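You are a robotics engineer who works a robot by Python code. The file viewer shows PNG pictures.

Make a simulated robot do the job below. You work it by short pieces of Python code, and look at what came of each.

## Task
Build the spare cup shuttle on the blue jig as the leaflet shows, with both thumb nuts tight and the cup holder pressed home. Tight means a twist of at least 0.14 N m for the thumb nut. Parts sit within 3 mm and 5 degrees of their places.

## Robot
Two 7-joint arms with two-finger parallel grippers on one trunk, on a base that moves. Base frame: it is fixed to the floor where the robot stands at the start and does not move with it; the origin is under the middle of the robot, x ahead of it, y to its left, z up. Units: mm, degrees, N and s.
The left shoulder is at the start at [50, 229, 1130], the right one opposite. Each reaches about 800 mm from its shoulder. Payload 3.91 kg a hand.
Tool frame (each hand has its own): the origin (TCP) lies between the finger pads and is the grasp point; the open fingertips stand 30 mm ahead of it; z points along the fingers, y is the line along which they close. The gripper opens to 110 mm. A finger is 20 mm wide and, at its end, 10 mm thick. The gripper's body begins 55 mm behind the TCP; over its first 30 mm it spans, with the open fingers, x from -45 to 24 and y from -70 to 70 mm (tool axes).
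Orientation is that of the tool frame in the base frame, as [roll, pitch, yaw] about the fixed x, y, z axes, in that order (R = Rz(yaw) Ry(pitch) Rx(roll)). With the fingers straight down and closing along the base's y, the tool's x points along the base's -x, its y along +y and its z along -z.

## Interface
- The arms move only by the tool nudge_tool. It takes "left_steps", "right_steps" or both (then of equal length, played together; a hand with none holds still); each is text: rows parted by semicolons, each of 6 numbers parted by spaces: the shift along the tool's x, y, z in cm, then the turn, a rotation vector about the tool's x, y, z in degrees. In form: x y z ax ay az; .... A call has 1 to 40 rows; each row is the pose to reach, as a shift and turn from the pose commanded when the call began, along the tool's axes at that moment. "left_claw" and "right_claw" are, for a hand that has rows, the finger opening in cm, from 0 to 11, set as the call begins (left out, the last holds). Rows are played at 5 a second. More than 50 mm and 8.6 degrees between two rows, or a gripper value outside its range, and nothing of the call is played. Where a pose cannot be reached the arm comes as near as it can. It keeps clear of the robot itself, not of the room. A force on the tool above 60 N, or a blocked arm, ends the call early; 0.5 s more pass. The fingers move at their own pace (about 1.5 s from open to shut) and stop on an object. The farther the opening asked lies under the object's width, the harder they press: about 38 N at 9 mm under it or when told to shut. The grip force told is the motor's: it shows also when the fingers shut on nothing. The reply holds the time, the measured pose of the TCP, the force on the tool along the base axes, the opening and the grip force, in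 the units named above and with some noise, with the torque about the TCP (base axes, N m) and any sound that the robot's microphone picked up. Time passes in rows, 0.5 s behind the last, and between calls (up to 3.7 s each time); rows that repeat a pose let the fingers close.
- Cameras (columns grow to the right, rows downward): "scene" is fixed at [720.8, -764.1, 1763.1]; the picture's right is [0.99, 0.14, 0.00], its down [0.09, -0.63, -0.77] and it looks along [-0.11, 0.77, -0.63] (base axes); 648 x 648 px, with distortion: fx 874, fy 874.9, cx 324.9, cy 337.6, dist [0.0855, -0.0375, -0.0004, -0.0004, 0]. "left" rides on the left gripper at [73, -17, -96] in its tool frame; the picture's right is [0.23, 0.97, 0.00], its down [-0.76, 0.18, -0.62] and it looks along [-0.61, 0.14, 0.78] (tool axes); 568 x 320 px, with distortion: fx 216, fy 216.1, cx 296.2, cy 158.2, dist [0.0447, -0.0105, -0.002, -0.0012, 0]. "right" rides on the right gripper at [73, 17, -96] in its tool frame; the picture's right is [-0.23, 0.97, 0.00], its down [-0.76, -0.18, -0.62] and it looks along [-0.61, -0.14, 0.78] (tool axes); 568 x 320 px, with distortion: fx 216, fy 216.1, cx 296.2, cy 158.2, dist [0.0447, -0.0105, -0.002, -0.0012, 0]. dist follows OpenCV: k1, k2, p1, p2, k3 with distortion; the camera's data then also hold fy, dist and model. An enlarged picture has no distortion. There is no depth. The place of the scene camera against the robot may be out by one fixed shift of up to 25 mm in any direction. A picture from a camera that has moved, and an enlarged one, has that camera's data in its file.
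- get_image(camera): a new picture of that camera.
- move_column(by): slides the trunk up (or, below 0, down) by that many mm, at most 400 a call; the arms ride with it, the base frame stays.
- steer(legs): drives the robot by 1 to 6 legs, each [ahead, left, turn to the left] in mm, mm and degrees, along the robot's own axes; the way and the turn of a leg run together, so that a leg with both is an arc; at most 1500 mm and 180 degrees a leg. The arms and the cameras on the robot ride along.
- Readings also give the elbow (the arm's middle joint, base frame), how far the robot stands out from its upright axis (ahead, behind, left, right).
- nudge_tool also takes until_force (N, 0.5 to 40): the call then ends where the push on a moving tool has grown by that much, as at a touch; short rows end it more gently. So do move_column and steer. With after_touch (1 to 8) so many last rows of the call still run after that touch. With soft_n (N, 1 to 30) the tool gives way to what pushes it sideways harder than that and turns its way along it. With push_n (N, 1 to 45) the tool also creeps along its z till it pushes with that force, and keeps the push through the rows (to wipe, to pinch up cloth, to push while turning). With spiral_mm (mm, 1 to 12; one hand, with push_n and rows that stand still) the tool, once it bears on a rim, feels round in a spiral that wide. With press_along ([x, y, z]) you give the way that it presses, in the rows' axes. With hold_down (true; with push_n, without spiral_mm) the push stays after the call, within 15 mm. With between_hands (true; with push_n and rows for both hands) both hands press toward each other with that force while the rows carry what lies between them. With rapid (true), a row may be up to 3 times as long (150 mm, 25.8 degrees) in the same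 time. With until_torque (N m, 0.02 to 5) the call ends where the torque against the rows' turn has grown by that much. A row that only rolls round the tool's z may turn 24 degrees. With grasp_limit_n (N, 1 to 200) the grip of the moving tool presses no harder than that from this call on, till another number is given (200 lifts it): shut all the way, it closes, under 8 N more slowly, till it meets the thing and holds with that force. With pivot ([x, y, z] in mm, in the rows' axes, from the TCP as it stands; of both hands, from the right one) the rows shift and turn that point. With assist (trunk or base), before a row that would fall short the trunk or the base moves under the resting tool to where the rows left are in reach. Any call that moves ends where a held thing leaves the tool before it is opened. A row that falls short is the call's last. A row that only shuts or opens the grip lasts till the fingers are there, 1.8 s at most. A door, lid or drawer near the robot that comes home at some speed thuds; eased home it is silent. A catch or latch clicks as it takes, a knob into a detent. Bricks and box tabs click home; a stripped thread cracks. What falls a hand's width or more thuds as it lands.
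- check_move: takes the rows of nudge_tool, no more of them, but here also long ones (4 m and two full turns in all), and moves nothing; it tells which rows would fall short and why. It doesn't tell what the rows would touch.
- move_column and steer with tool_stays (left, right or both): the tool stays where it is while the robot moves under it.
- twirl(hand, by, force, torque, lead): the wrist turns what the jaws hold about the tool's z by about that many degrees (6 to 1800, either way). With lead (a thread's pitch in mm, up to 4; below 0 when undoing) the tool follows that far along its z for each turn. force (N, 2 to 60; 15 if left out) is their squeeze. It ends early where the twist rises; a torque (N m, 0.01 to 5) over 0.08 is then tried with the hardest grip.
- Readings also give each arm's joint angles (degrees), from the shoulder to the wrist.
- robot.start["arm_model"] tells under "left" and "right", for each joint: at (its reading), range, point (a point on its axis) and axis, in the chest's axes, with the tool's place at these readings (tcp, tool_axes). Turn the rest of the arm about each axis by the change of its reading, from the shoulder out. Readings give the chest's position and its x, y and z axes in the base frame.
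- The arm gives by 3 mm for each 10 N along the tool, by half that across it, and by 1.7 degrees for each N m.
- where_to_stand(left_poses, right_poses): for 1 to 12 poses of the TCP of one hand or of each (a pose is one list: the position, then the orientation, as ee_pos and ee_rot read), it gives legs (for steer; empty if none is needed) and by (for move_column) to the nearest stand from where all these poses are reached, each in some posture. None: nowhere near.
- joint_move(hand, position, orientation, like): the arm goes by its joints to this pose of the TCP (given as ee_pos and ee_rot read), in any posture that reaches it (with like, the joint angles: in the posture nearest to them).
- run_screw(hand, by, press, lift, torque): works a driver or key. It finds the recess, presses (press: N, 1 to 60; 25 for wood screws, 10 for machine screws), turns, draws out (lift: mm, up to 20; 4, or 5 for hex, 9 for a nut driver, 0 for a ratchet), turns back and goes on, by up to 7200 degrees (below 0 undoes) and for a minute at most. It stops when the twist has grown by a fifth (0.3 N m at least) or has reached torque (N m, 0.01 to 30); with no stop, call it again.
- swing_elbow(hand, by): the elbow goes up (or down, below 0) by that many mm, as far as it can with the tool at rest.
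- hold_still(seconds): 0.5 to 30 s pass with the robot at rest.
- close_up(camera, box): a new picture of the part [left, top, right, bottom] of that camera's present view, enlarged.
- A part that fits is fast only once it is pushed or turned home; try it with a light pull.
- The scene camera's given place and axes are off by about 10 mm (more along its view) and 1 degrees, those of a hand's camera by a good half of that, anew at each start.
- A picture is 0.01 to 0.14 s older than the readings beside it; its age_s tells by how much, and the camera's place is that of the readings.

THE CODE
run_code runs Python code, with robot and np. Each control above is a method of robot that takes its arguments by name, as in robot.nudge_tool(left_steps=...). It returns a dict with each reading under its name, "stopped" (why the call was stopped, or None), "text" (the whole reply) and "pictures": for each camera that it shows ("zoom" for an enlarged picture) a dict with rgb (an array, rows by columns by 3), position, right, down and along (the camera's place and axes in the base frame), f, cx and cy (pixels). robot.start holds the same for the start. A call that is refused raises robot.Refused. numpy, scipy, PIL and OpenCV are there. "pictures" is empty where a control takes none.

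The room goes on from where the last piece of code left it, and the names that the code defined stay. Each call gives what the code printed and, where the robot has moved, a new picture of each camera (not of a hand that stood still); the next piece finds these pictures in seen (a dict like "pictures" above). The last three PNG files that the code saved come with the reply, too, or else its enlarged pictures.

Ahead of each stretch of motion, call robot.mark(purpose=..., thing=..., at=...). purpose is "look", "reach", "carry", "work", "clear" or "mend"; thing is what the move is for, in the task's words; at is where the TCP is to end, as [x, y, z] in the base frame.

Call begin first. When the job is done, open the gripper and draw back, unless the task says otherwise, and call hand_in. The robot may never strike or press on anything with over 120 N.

Request:
begin()

```text
The code runs in /workdir/runs/start0.
time: 0.0
left_ee_pos: [304.7, 338.7, 1217.7]
left_ee_rot: [-180.0, -0.1, -180.0]
left_ft_force: [0.1, 0.2, -0.2]
left_wrist_torque: [0.01, 0.04, 0.02]
left_width: 109.9
left_gripper_force: 0.1
left_joint angles: [3.4, 124.1, 29.8, 107.7, -45.6, 105.7, -147.5]
left_elbow: [56.9, 480.2, 1313.3]
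right_ee_pos: [350.9, 38.3, 1220.2]
right_ee_rot: [-180.0, 0.0, 180.0]
right_ft_force: [-0.2, 0.0, -0.3]
right_wrist_torque: [-0.01, -0.02, 0.0]
right_width: 110.0
right_gripper_force: 0.2
right_joint angles: [116.4, 3.3, -68.0, 80.8, -65.1, 115.2, -91.5]
right_elbow: [324.8, -228.3, 1273.8]
trunk travel left (down, up): [-350.0, 153.0]
robot x, y, heading: [2.2, 3.4, 0.0]
stands out: [401.0, 295.0, 554.0, 295.0]
chest position: [-0.2, -0.3, 1129.3]
chest axes: [[1.0, 0.0, 0.0], [0.0, 1.0, 0.0], [0.0, 0.0, 1.0]]
at 0 s; pictures: scene, right, left
```

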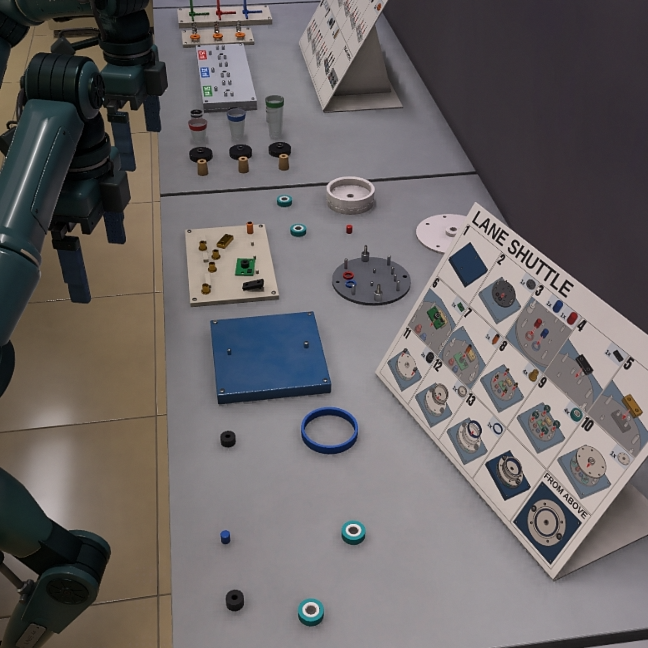

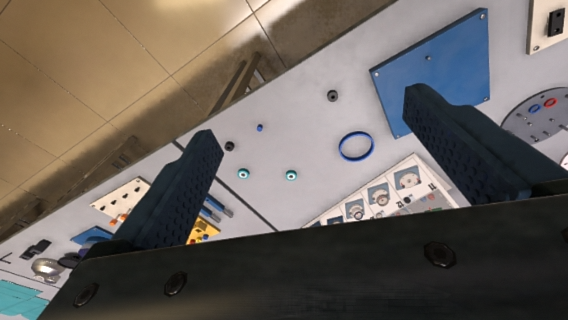

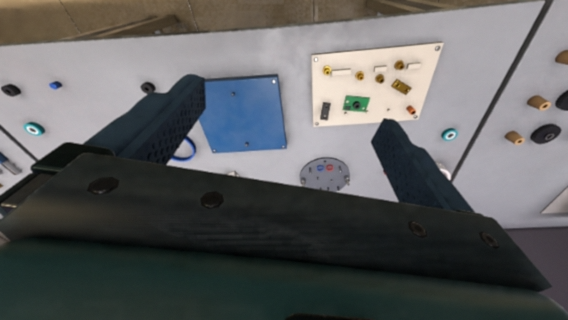

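```python
import numpy as np, cv2
from PIL import Image
print(robot.start.keys())
print(robot.start['text'])
for k,v in robot.start['pictures'].items():
    print(k,{a:(b if a!='rgb' else b.shape) for a,b in v.items()})
r=robot.close_up(camera='scene',box=[370,195,648,590])
z=r['pictures']['zoom']; print({a:(b if a!='rgb' else b.shape) for a,b in z.items()})
print(robot.start['arm_model'])
```

```text
dict_keys(['stopped', 'text', 'time', 'left_ee_pos', 'left_ee_rot', 'left_ft_force', 'left_wrist_torque', 'left_width', 'left_gripper_force', 'left_joint angles', 'left_elbow', 'right_ee_pos', 'right_ee_rot', 'right_ft_force', 'right_wrist_torque', 'right_width', 'right_gripper_force', 'right_joint angles', 'right_elbow', 'trunk travel left (down, up)', 'robot x, y, heading', 'stands out', 'chest position', 'chest axes', 'pictures', 'arm_model'])
time: 0.0
left_ee_pos: [304.7, 338.7, 1217.7]
left_ee_rot: [-180.0, -0.1, -180.0]
left_ft_force: [0.1, 0.2, -0.2]
left_wrist_torque: [0.01, 0.04, 0.02]
left_width: 109.9
left_gripper_force: 0.1
left_joint angles: [3.4, 124.1, 29.8, 107.7, -45.6, 105.7, -147.5]
left_elbow: [56.9, 480.2, 1313.3]
right_ee_pos: [350.9, 38.3, 1220.2]
right_ee_rot: [-180.0, 0.0, 180.0]
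right_ft_force: [-0.2, 0.0, -0.3]
right_wrist_torque: [-0.01, -0.02, 0.0]
right_width: 110.0
right_gripper_force: 0.2
right_joint angles: [116.4, 3.3, -68.0, 80.8, -65.1, 115.2, -91.5]
right_elbow: [324.8, -228.3, 1273.8]
trunk travel left (down, up): [-350.0, 153.0]
robot x, y, heading: [2.2, 3.4, 0.0]
stands out: [401.0, 295.0, 554.0, 295.0]
chest position: [-0.2, -0.3, 1129.3]
chest axes: [[1.0, 0.0, 0.0], [0.0, 1.0, 0.0], [0.0, 0.0, 1.0]]
scene {'position': array([ 720.8, -764.1, 1763.1]), 'right': array([0.9907, 0.1361, 0.    ]), 'down': array([ 0.0861, -0.6271, -0.7742]), 'along': array([-0.1054,  0.767 , -0.633 ]), 'f': 874.0, 'cx': 324.9, 'cy': 337.6, 'fy': 874.9, 'dist': array([ 0.0855, -0.0375, -0.0004, -0.0004,  0.    ]), 'model': 'radial', 'age_s': 0.076, 'rgb': (648, 648, 3)}
right {'position': array([ 276.3,   56.5, 1316.5]), 'right': array([2.267e-01, 9.739e-01, 4.000e-04]), 'down': array([ 0.7608, -0.1774,  0.6242]), 'along': array([ 0.608 , -0.1411, -0.7813]), 'f': 216.0, 'cx': 296.2, 'cy': 158.2, 'fy': 216.1, 'dist': array([ 0.0447, -0.0105, -0.002 , -0.0012,  0.    ]), 'model': 'radial', 'age_s': 0.024, 'rgb': (320, 568, 3)}
left {'position': array([ 230.5,  321.6, 1312.3]), 'right': array([-2.274e-01,  9.738e-01, -4.000e-04]), 'down': array([0.7611, 0.1779, 0.6237]), 'along': array([ 0.6075,  0.1415, -0.7816]), 'f': 216.0, 'cx': 296.2, 'cy': 158.2, 'fy': 216.1, 'dist': array([ 0.0447, -0.0105, -0.002 , -0.0012,  0.    ]), 'model': 'radial', 'age_s': 0.048, 'rgb': (320, 568, 3)}
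{'position': array([ 720.8, -764.1, 1763.1]), 'right': array([0.9907, 0.1361, 0.    ]), 'down': array([ 0.0861, -0.6271, -0.7742]), 'along': array([-0.1054,  0.767 , -0.633 ]), 'f': 1442.5, 'cx': 96.1, 'cy': 234.4, 'age_s': 0.076, 'rgb': (648, 648, 3)}
{'left': {'at': [3.38, 124.09, 29.78, 107.66, -45.62, 105.66, -147.55], 'range': [[-66.0, 170.0], [-23.0, 147.0], [-147.0, 147.0], [2.0, 144.0], [-164.0, 164.0], [-115.0, 115.0], [-172.0, 172.0]], 'point': [[50.0, 164.6, 0.0], [50.0, 229.0, 0.0], [46.9, 306.0, 52.0], [56.6, 480.2, 182.7], [139.1, 444.7, 222.1], [304.9, 339.3, 277.2], [304.9, 339.3, 222.2]], 'axis': [[0.0, -1.0, 0.0], [0.9983, 0.0, 0.0589], [0.033, -0.8281, -0.5596], [0.5381, 0.4865, -0.6883], [-0.8126, 0.5165, -0.2701], [0.5365, 0.8439, -0.0002], [0.0, 0.0003, 1.0]], 'slides': [False, False, False, False, False, False, False], 'tcp': [304.8, 339.2, 87.2], 'tool_axes': [[-1.0, -0.0001, 0.0], [-0.0001, 1.0, -0.0003], [0.0, -0.0003, -1.0]]}, 'right': {'at': [116.41, 3.25, -67.96, 80.83, -65.09, 115.16, -91.52], 'range': [[-66.0, 170.0], [-23.0, 147.0], [-147.0, 147.0], [2.0, 144.0], [-164.0, 164.0], [-115.0, 115.0], [-172.0, 172.0]], 'point': [[50.0, -164.6, 0.0], [50.0, -229.0, 0.0], [133.2, -234.3, 41.3], [324.8, -228.1, 144.9], [345.2, -145.3, 193.3], [350.1, 39.2, 280.2], [350.1, 39.3, 225.2]], 'axis': [[0.0, -1.0, 0.0], [0.4448, 0.0, -0.8956], [0.8942, -0.0567, 0.4441], [-0.4314, -0.3746, 0.8207], [0.0242, 0.9046, 0.4256], [-0.9996, 0.0267, 0.0], [0.0001, 0.0004, -1.0]], 'slides': [False, False, False, False, False, False, False], 'tcp': [350.1, 39.3, 90.2], 'tool_axes': [[-1.0, 0.0001, -0.0001], [0.0001, 1.0, 0.0004], [0.0001, 0.0004, -1.0]]}}
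at 0 s; pictures: 002_zoom.png
```

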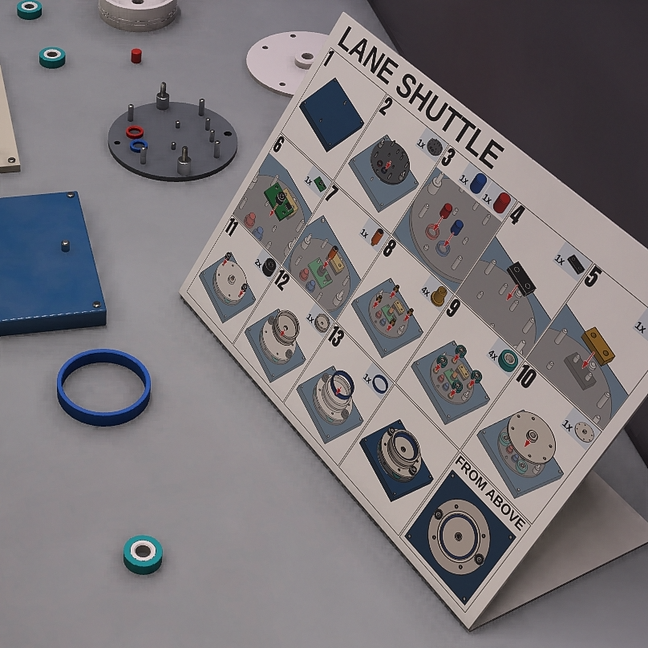

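```python
import os
def zoom(cam,box):
    return robot.close_up(camera=cam,box=list(box))['pictures']['zoom']
def proj(c,P):
    P=np.atleast_2d(np.array(P,float))-np.array(c['position'])
    x=P@np.array(c['right']);y=P@np.array(c['down']);zz=P@np.array(c['along'])
    x=x/zz;y=y/zz
    if 'dist' in c and c['dist'] is not None:
        k1,k2,p1,p2,k3=c['dist']; r2=x*x+y*y; g=1+k1*r2+k2*r2**2+k3*r2**3
        x,y=x*g+2*p1*x*y+p2*(r2+2*x*x), y*g+p1*(r2+2*y*y)+2*p2*x*y
    return np.stack([c['f']*x+c['cx'],c.get('fy',c['f'])*y+c['cy']],1)
def ray(c,uv):
    uv=np.atleast_2d(np.array(uv,float))
    K=np.array([[c['f'],0,c['cx']],[0,c.get('fy',c['f']),c['cy']],[0,0,1]])
    d=np.array(c['dist']) if 'dist' in c and c['dist'] is not None else np.zeros(5)
    n=cv2.undistortPointsIter(uv.reshape(-1,1,2),K,d,None,None,(cv2.TERM_CRITERIA_COUNT|cv2.TERM_CRITERIA_EPS,50,1e-9)).reshape(-1,2)
    D=n[:,:1]*np.array(c['right'])+n[:,1:]*np.array(c['down'])+np.array(c['along'])
    return D/np.linalg.norm(D,axis=1,keepdims=True)
def onz(c,uv,z):
    D=ray(c,uv);p=np.array(c['position']);t=(z-p[2])/D[:,2]
    return p+D*t[:,None]
SC=robot.start['pictures']['scene']
# mosaic at 6x in undistorted scene pixels
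def mosaic(x0,y0,x1,y1,s=6,step=96):
    W=int((x1-x0)*s);H=int((y1-y0)*s)
    out=np.zeros((H,W,3),np.float32);wt=np.zeros((H,W),np.float32)
    for yy in range(y0-6,y1,step):
        for xx in range(x0-6,x1,step):
            a=min(max(xx,0),540);b=min(max(yy,0),540)
            z=zoom('scene',[a,b,a+108,b+108])
            k=874.0*s/z['f']
            M=np.array([[k,0,(324.9-x0)*s-k*z['cx']],[0,k,(337.6-y0)*s-k*z['cy']]])
            im=cv2.warpAffine(z['rgb'].astype(np.float32),M,(W,H),flags=cv2.INTER_CUBIC)
            m=np.zeros(z['rgb'].shape[:2],np.float32);m[4:-4,4:-4]=1
            m=cv2.distanceTransform(m.astype(np.uint8),cv2.DIST_L2,3)
            m=cv2.warpAffine(m,M,(W,H))
            out+=im*m[...,None];wt+=m
    out=np.clip(out/np.maximum(wt,1e-6)[...,None],0,255).astype(np.uint8)
    cam=dict(position=SC['position'],right=SC['right'],down=SC['down'],along=SC['along'],f=874.0*s,cx=(324.9-x0)*s,cy=(337.6-y0)*s,rgb=out)
    return cam
LM=mosaic(366,192,648,590)
print(LM['rgb'].shape)
Image.fromarray(LM['rgb']).save('leaf_mosaic.png')
print(os.getcwd())
```

```text
(2388, 1692, 3)
/workdir/runs/start0
at 0 s; pictures: none, as the robot has not moved
```

View /workdir/runs/start0/leaf_mosaic.png

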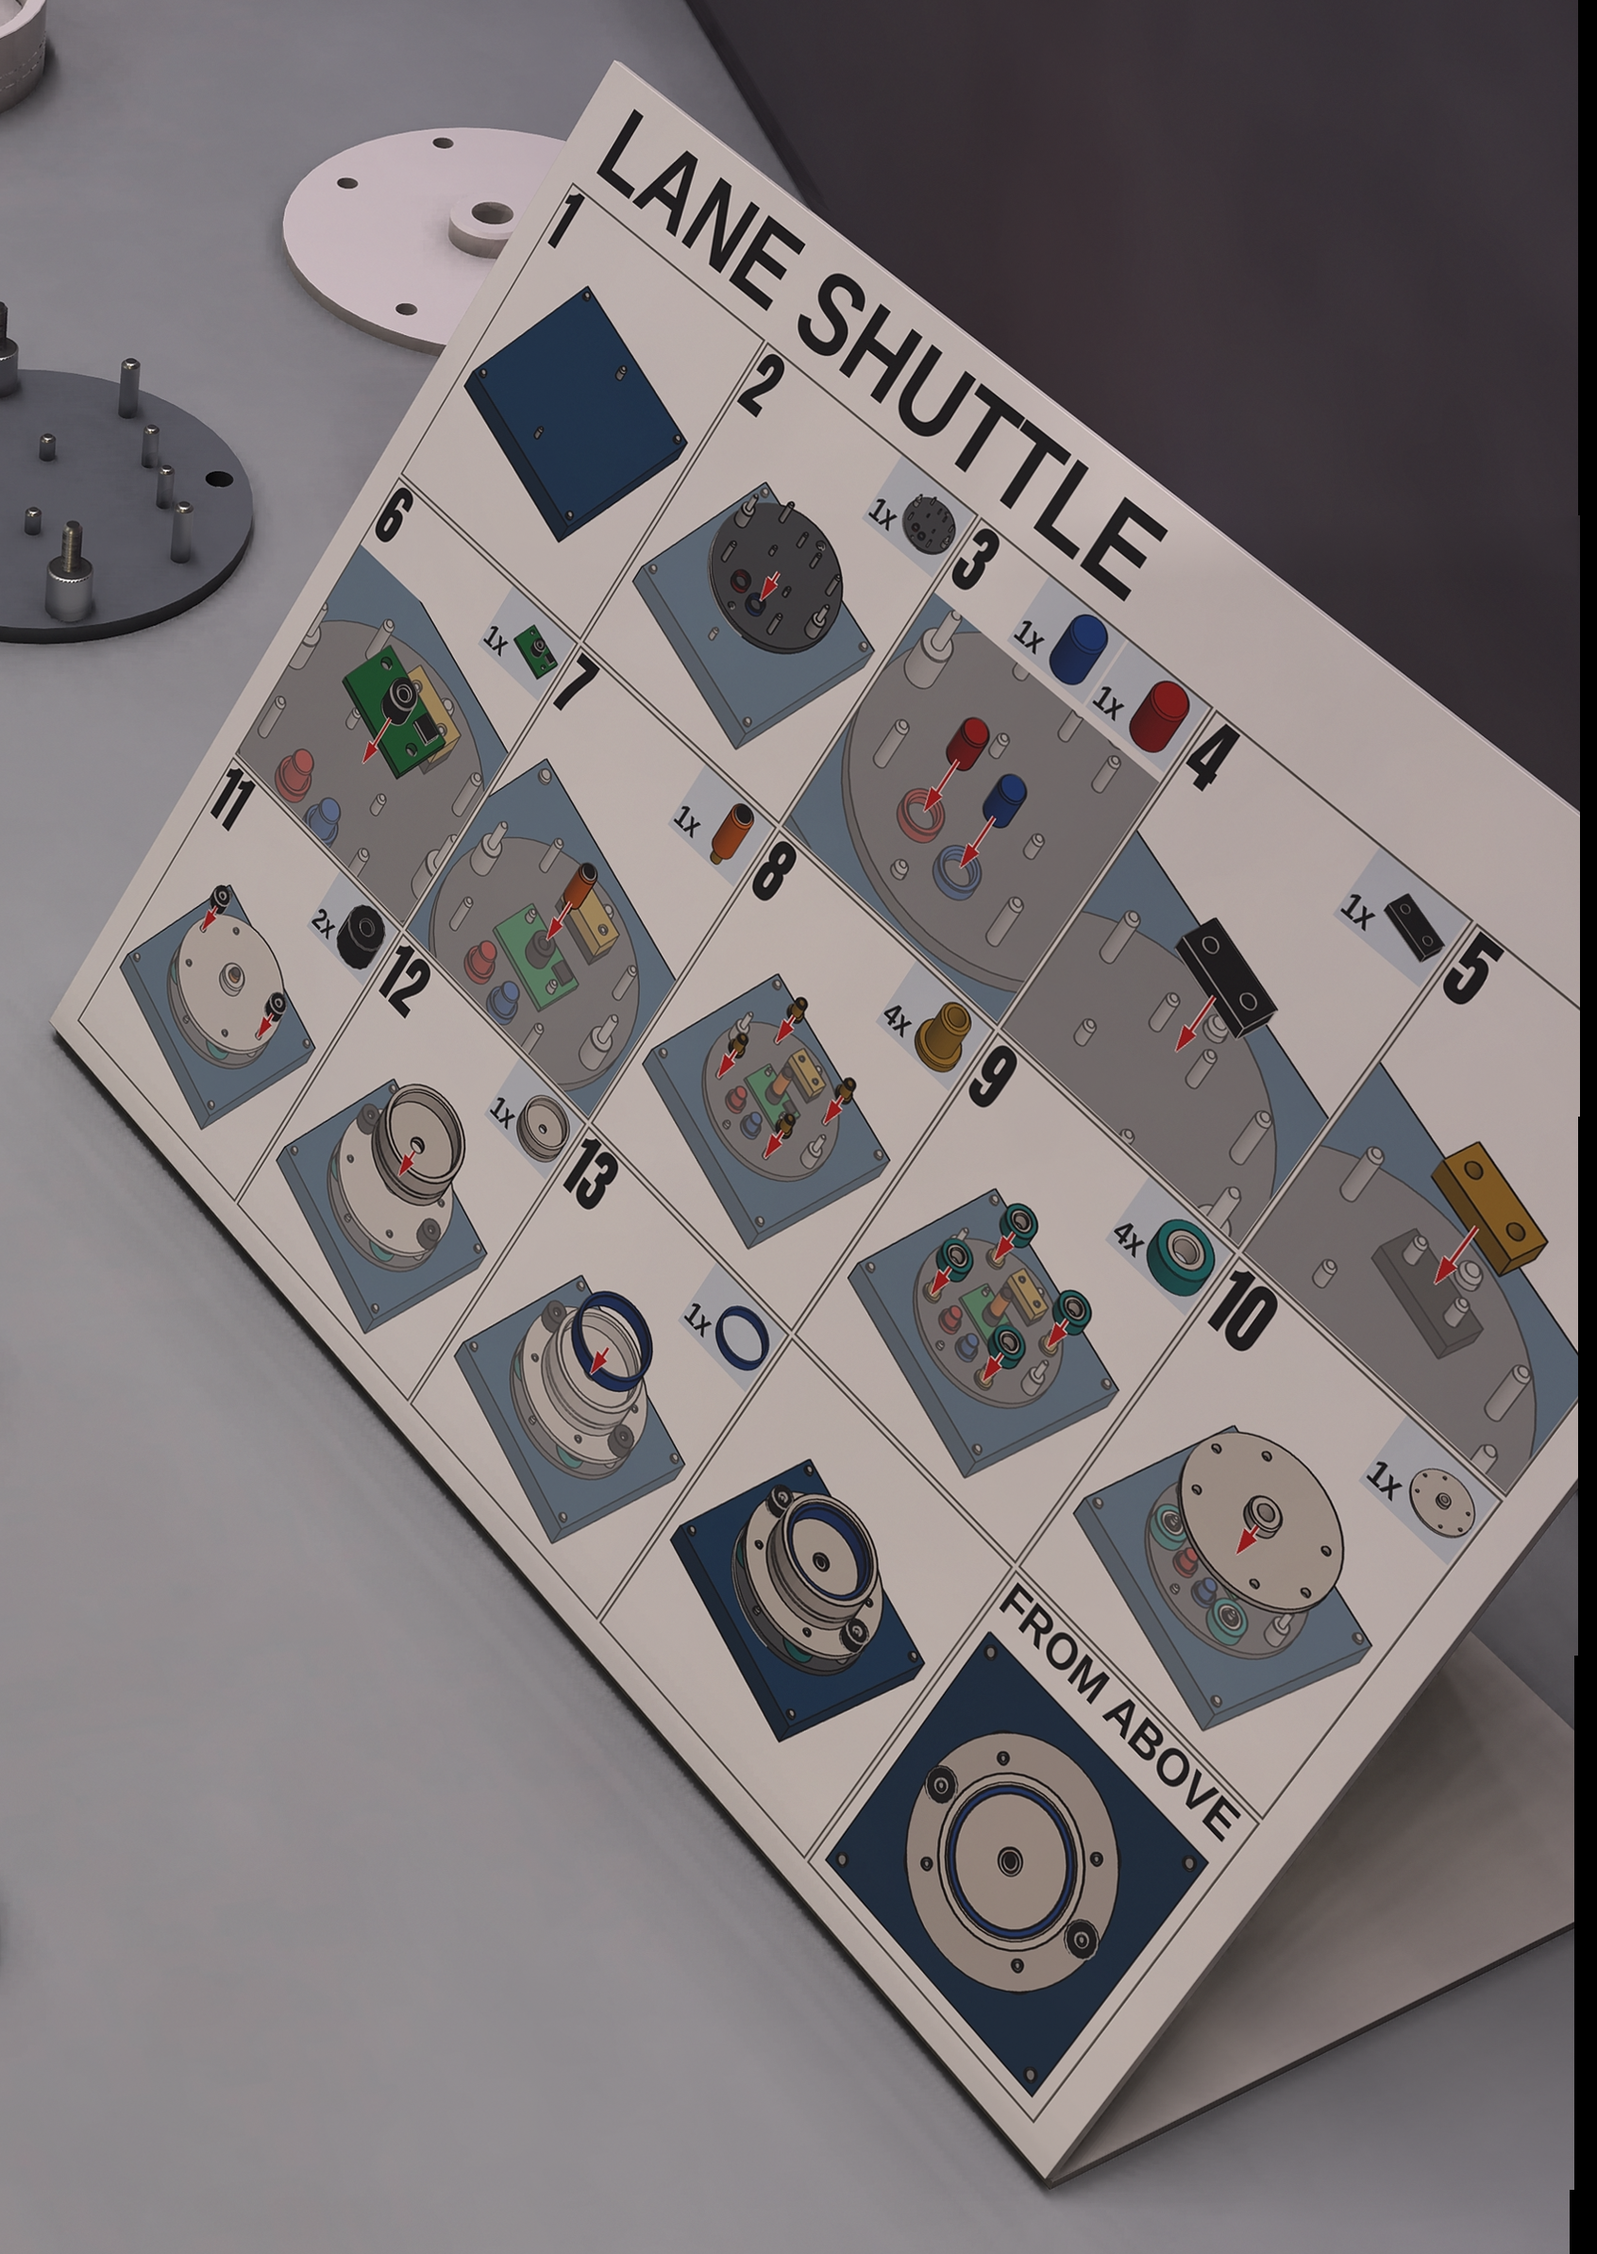

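```python
k=1692/1624
src=np.float32([[583,187],[1281,1853],[1051,2157],[80,1037]])*k
# grid: 5 x 3 cells
cw=560;ch=560
dst=np.float32([[0,0],[5*cw,2*ch],[5*cw,3*ch],[0,3*ch]])+20
H=cv2.getPerspectiveTransform(src,dst)
flat=cv2.warpPerspective(LM['rgb'],H,(5*cw+40,3*ch+40),flags=cv2.INTER_CUBIC)
flat=np.clip(flat.astype(float)*1.35,0,255).astype(np.uint8)
Image.fromarray(flat).save('flat.png')
PM=mosaic(170,165,480,470)
Image.fromarray(PM['rgb']).save('parts.png')
PM2=mosaic(195,395,400,640)
Image.fromarray(PM2['rgb']).save('parts2.png')
```

```text
at 0 s; pictures: parts.png, parts2.png
```

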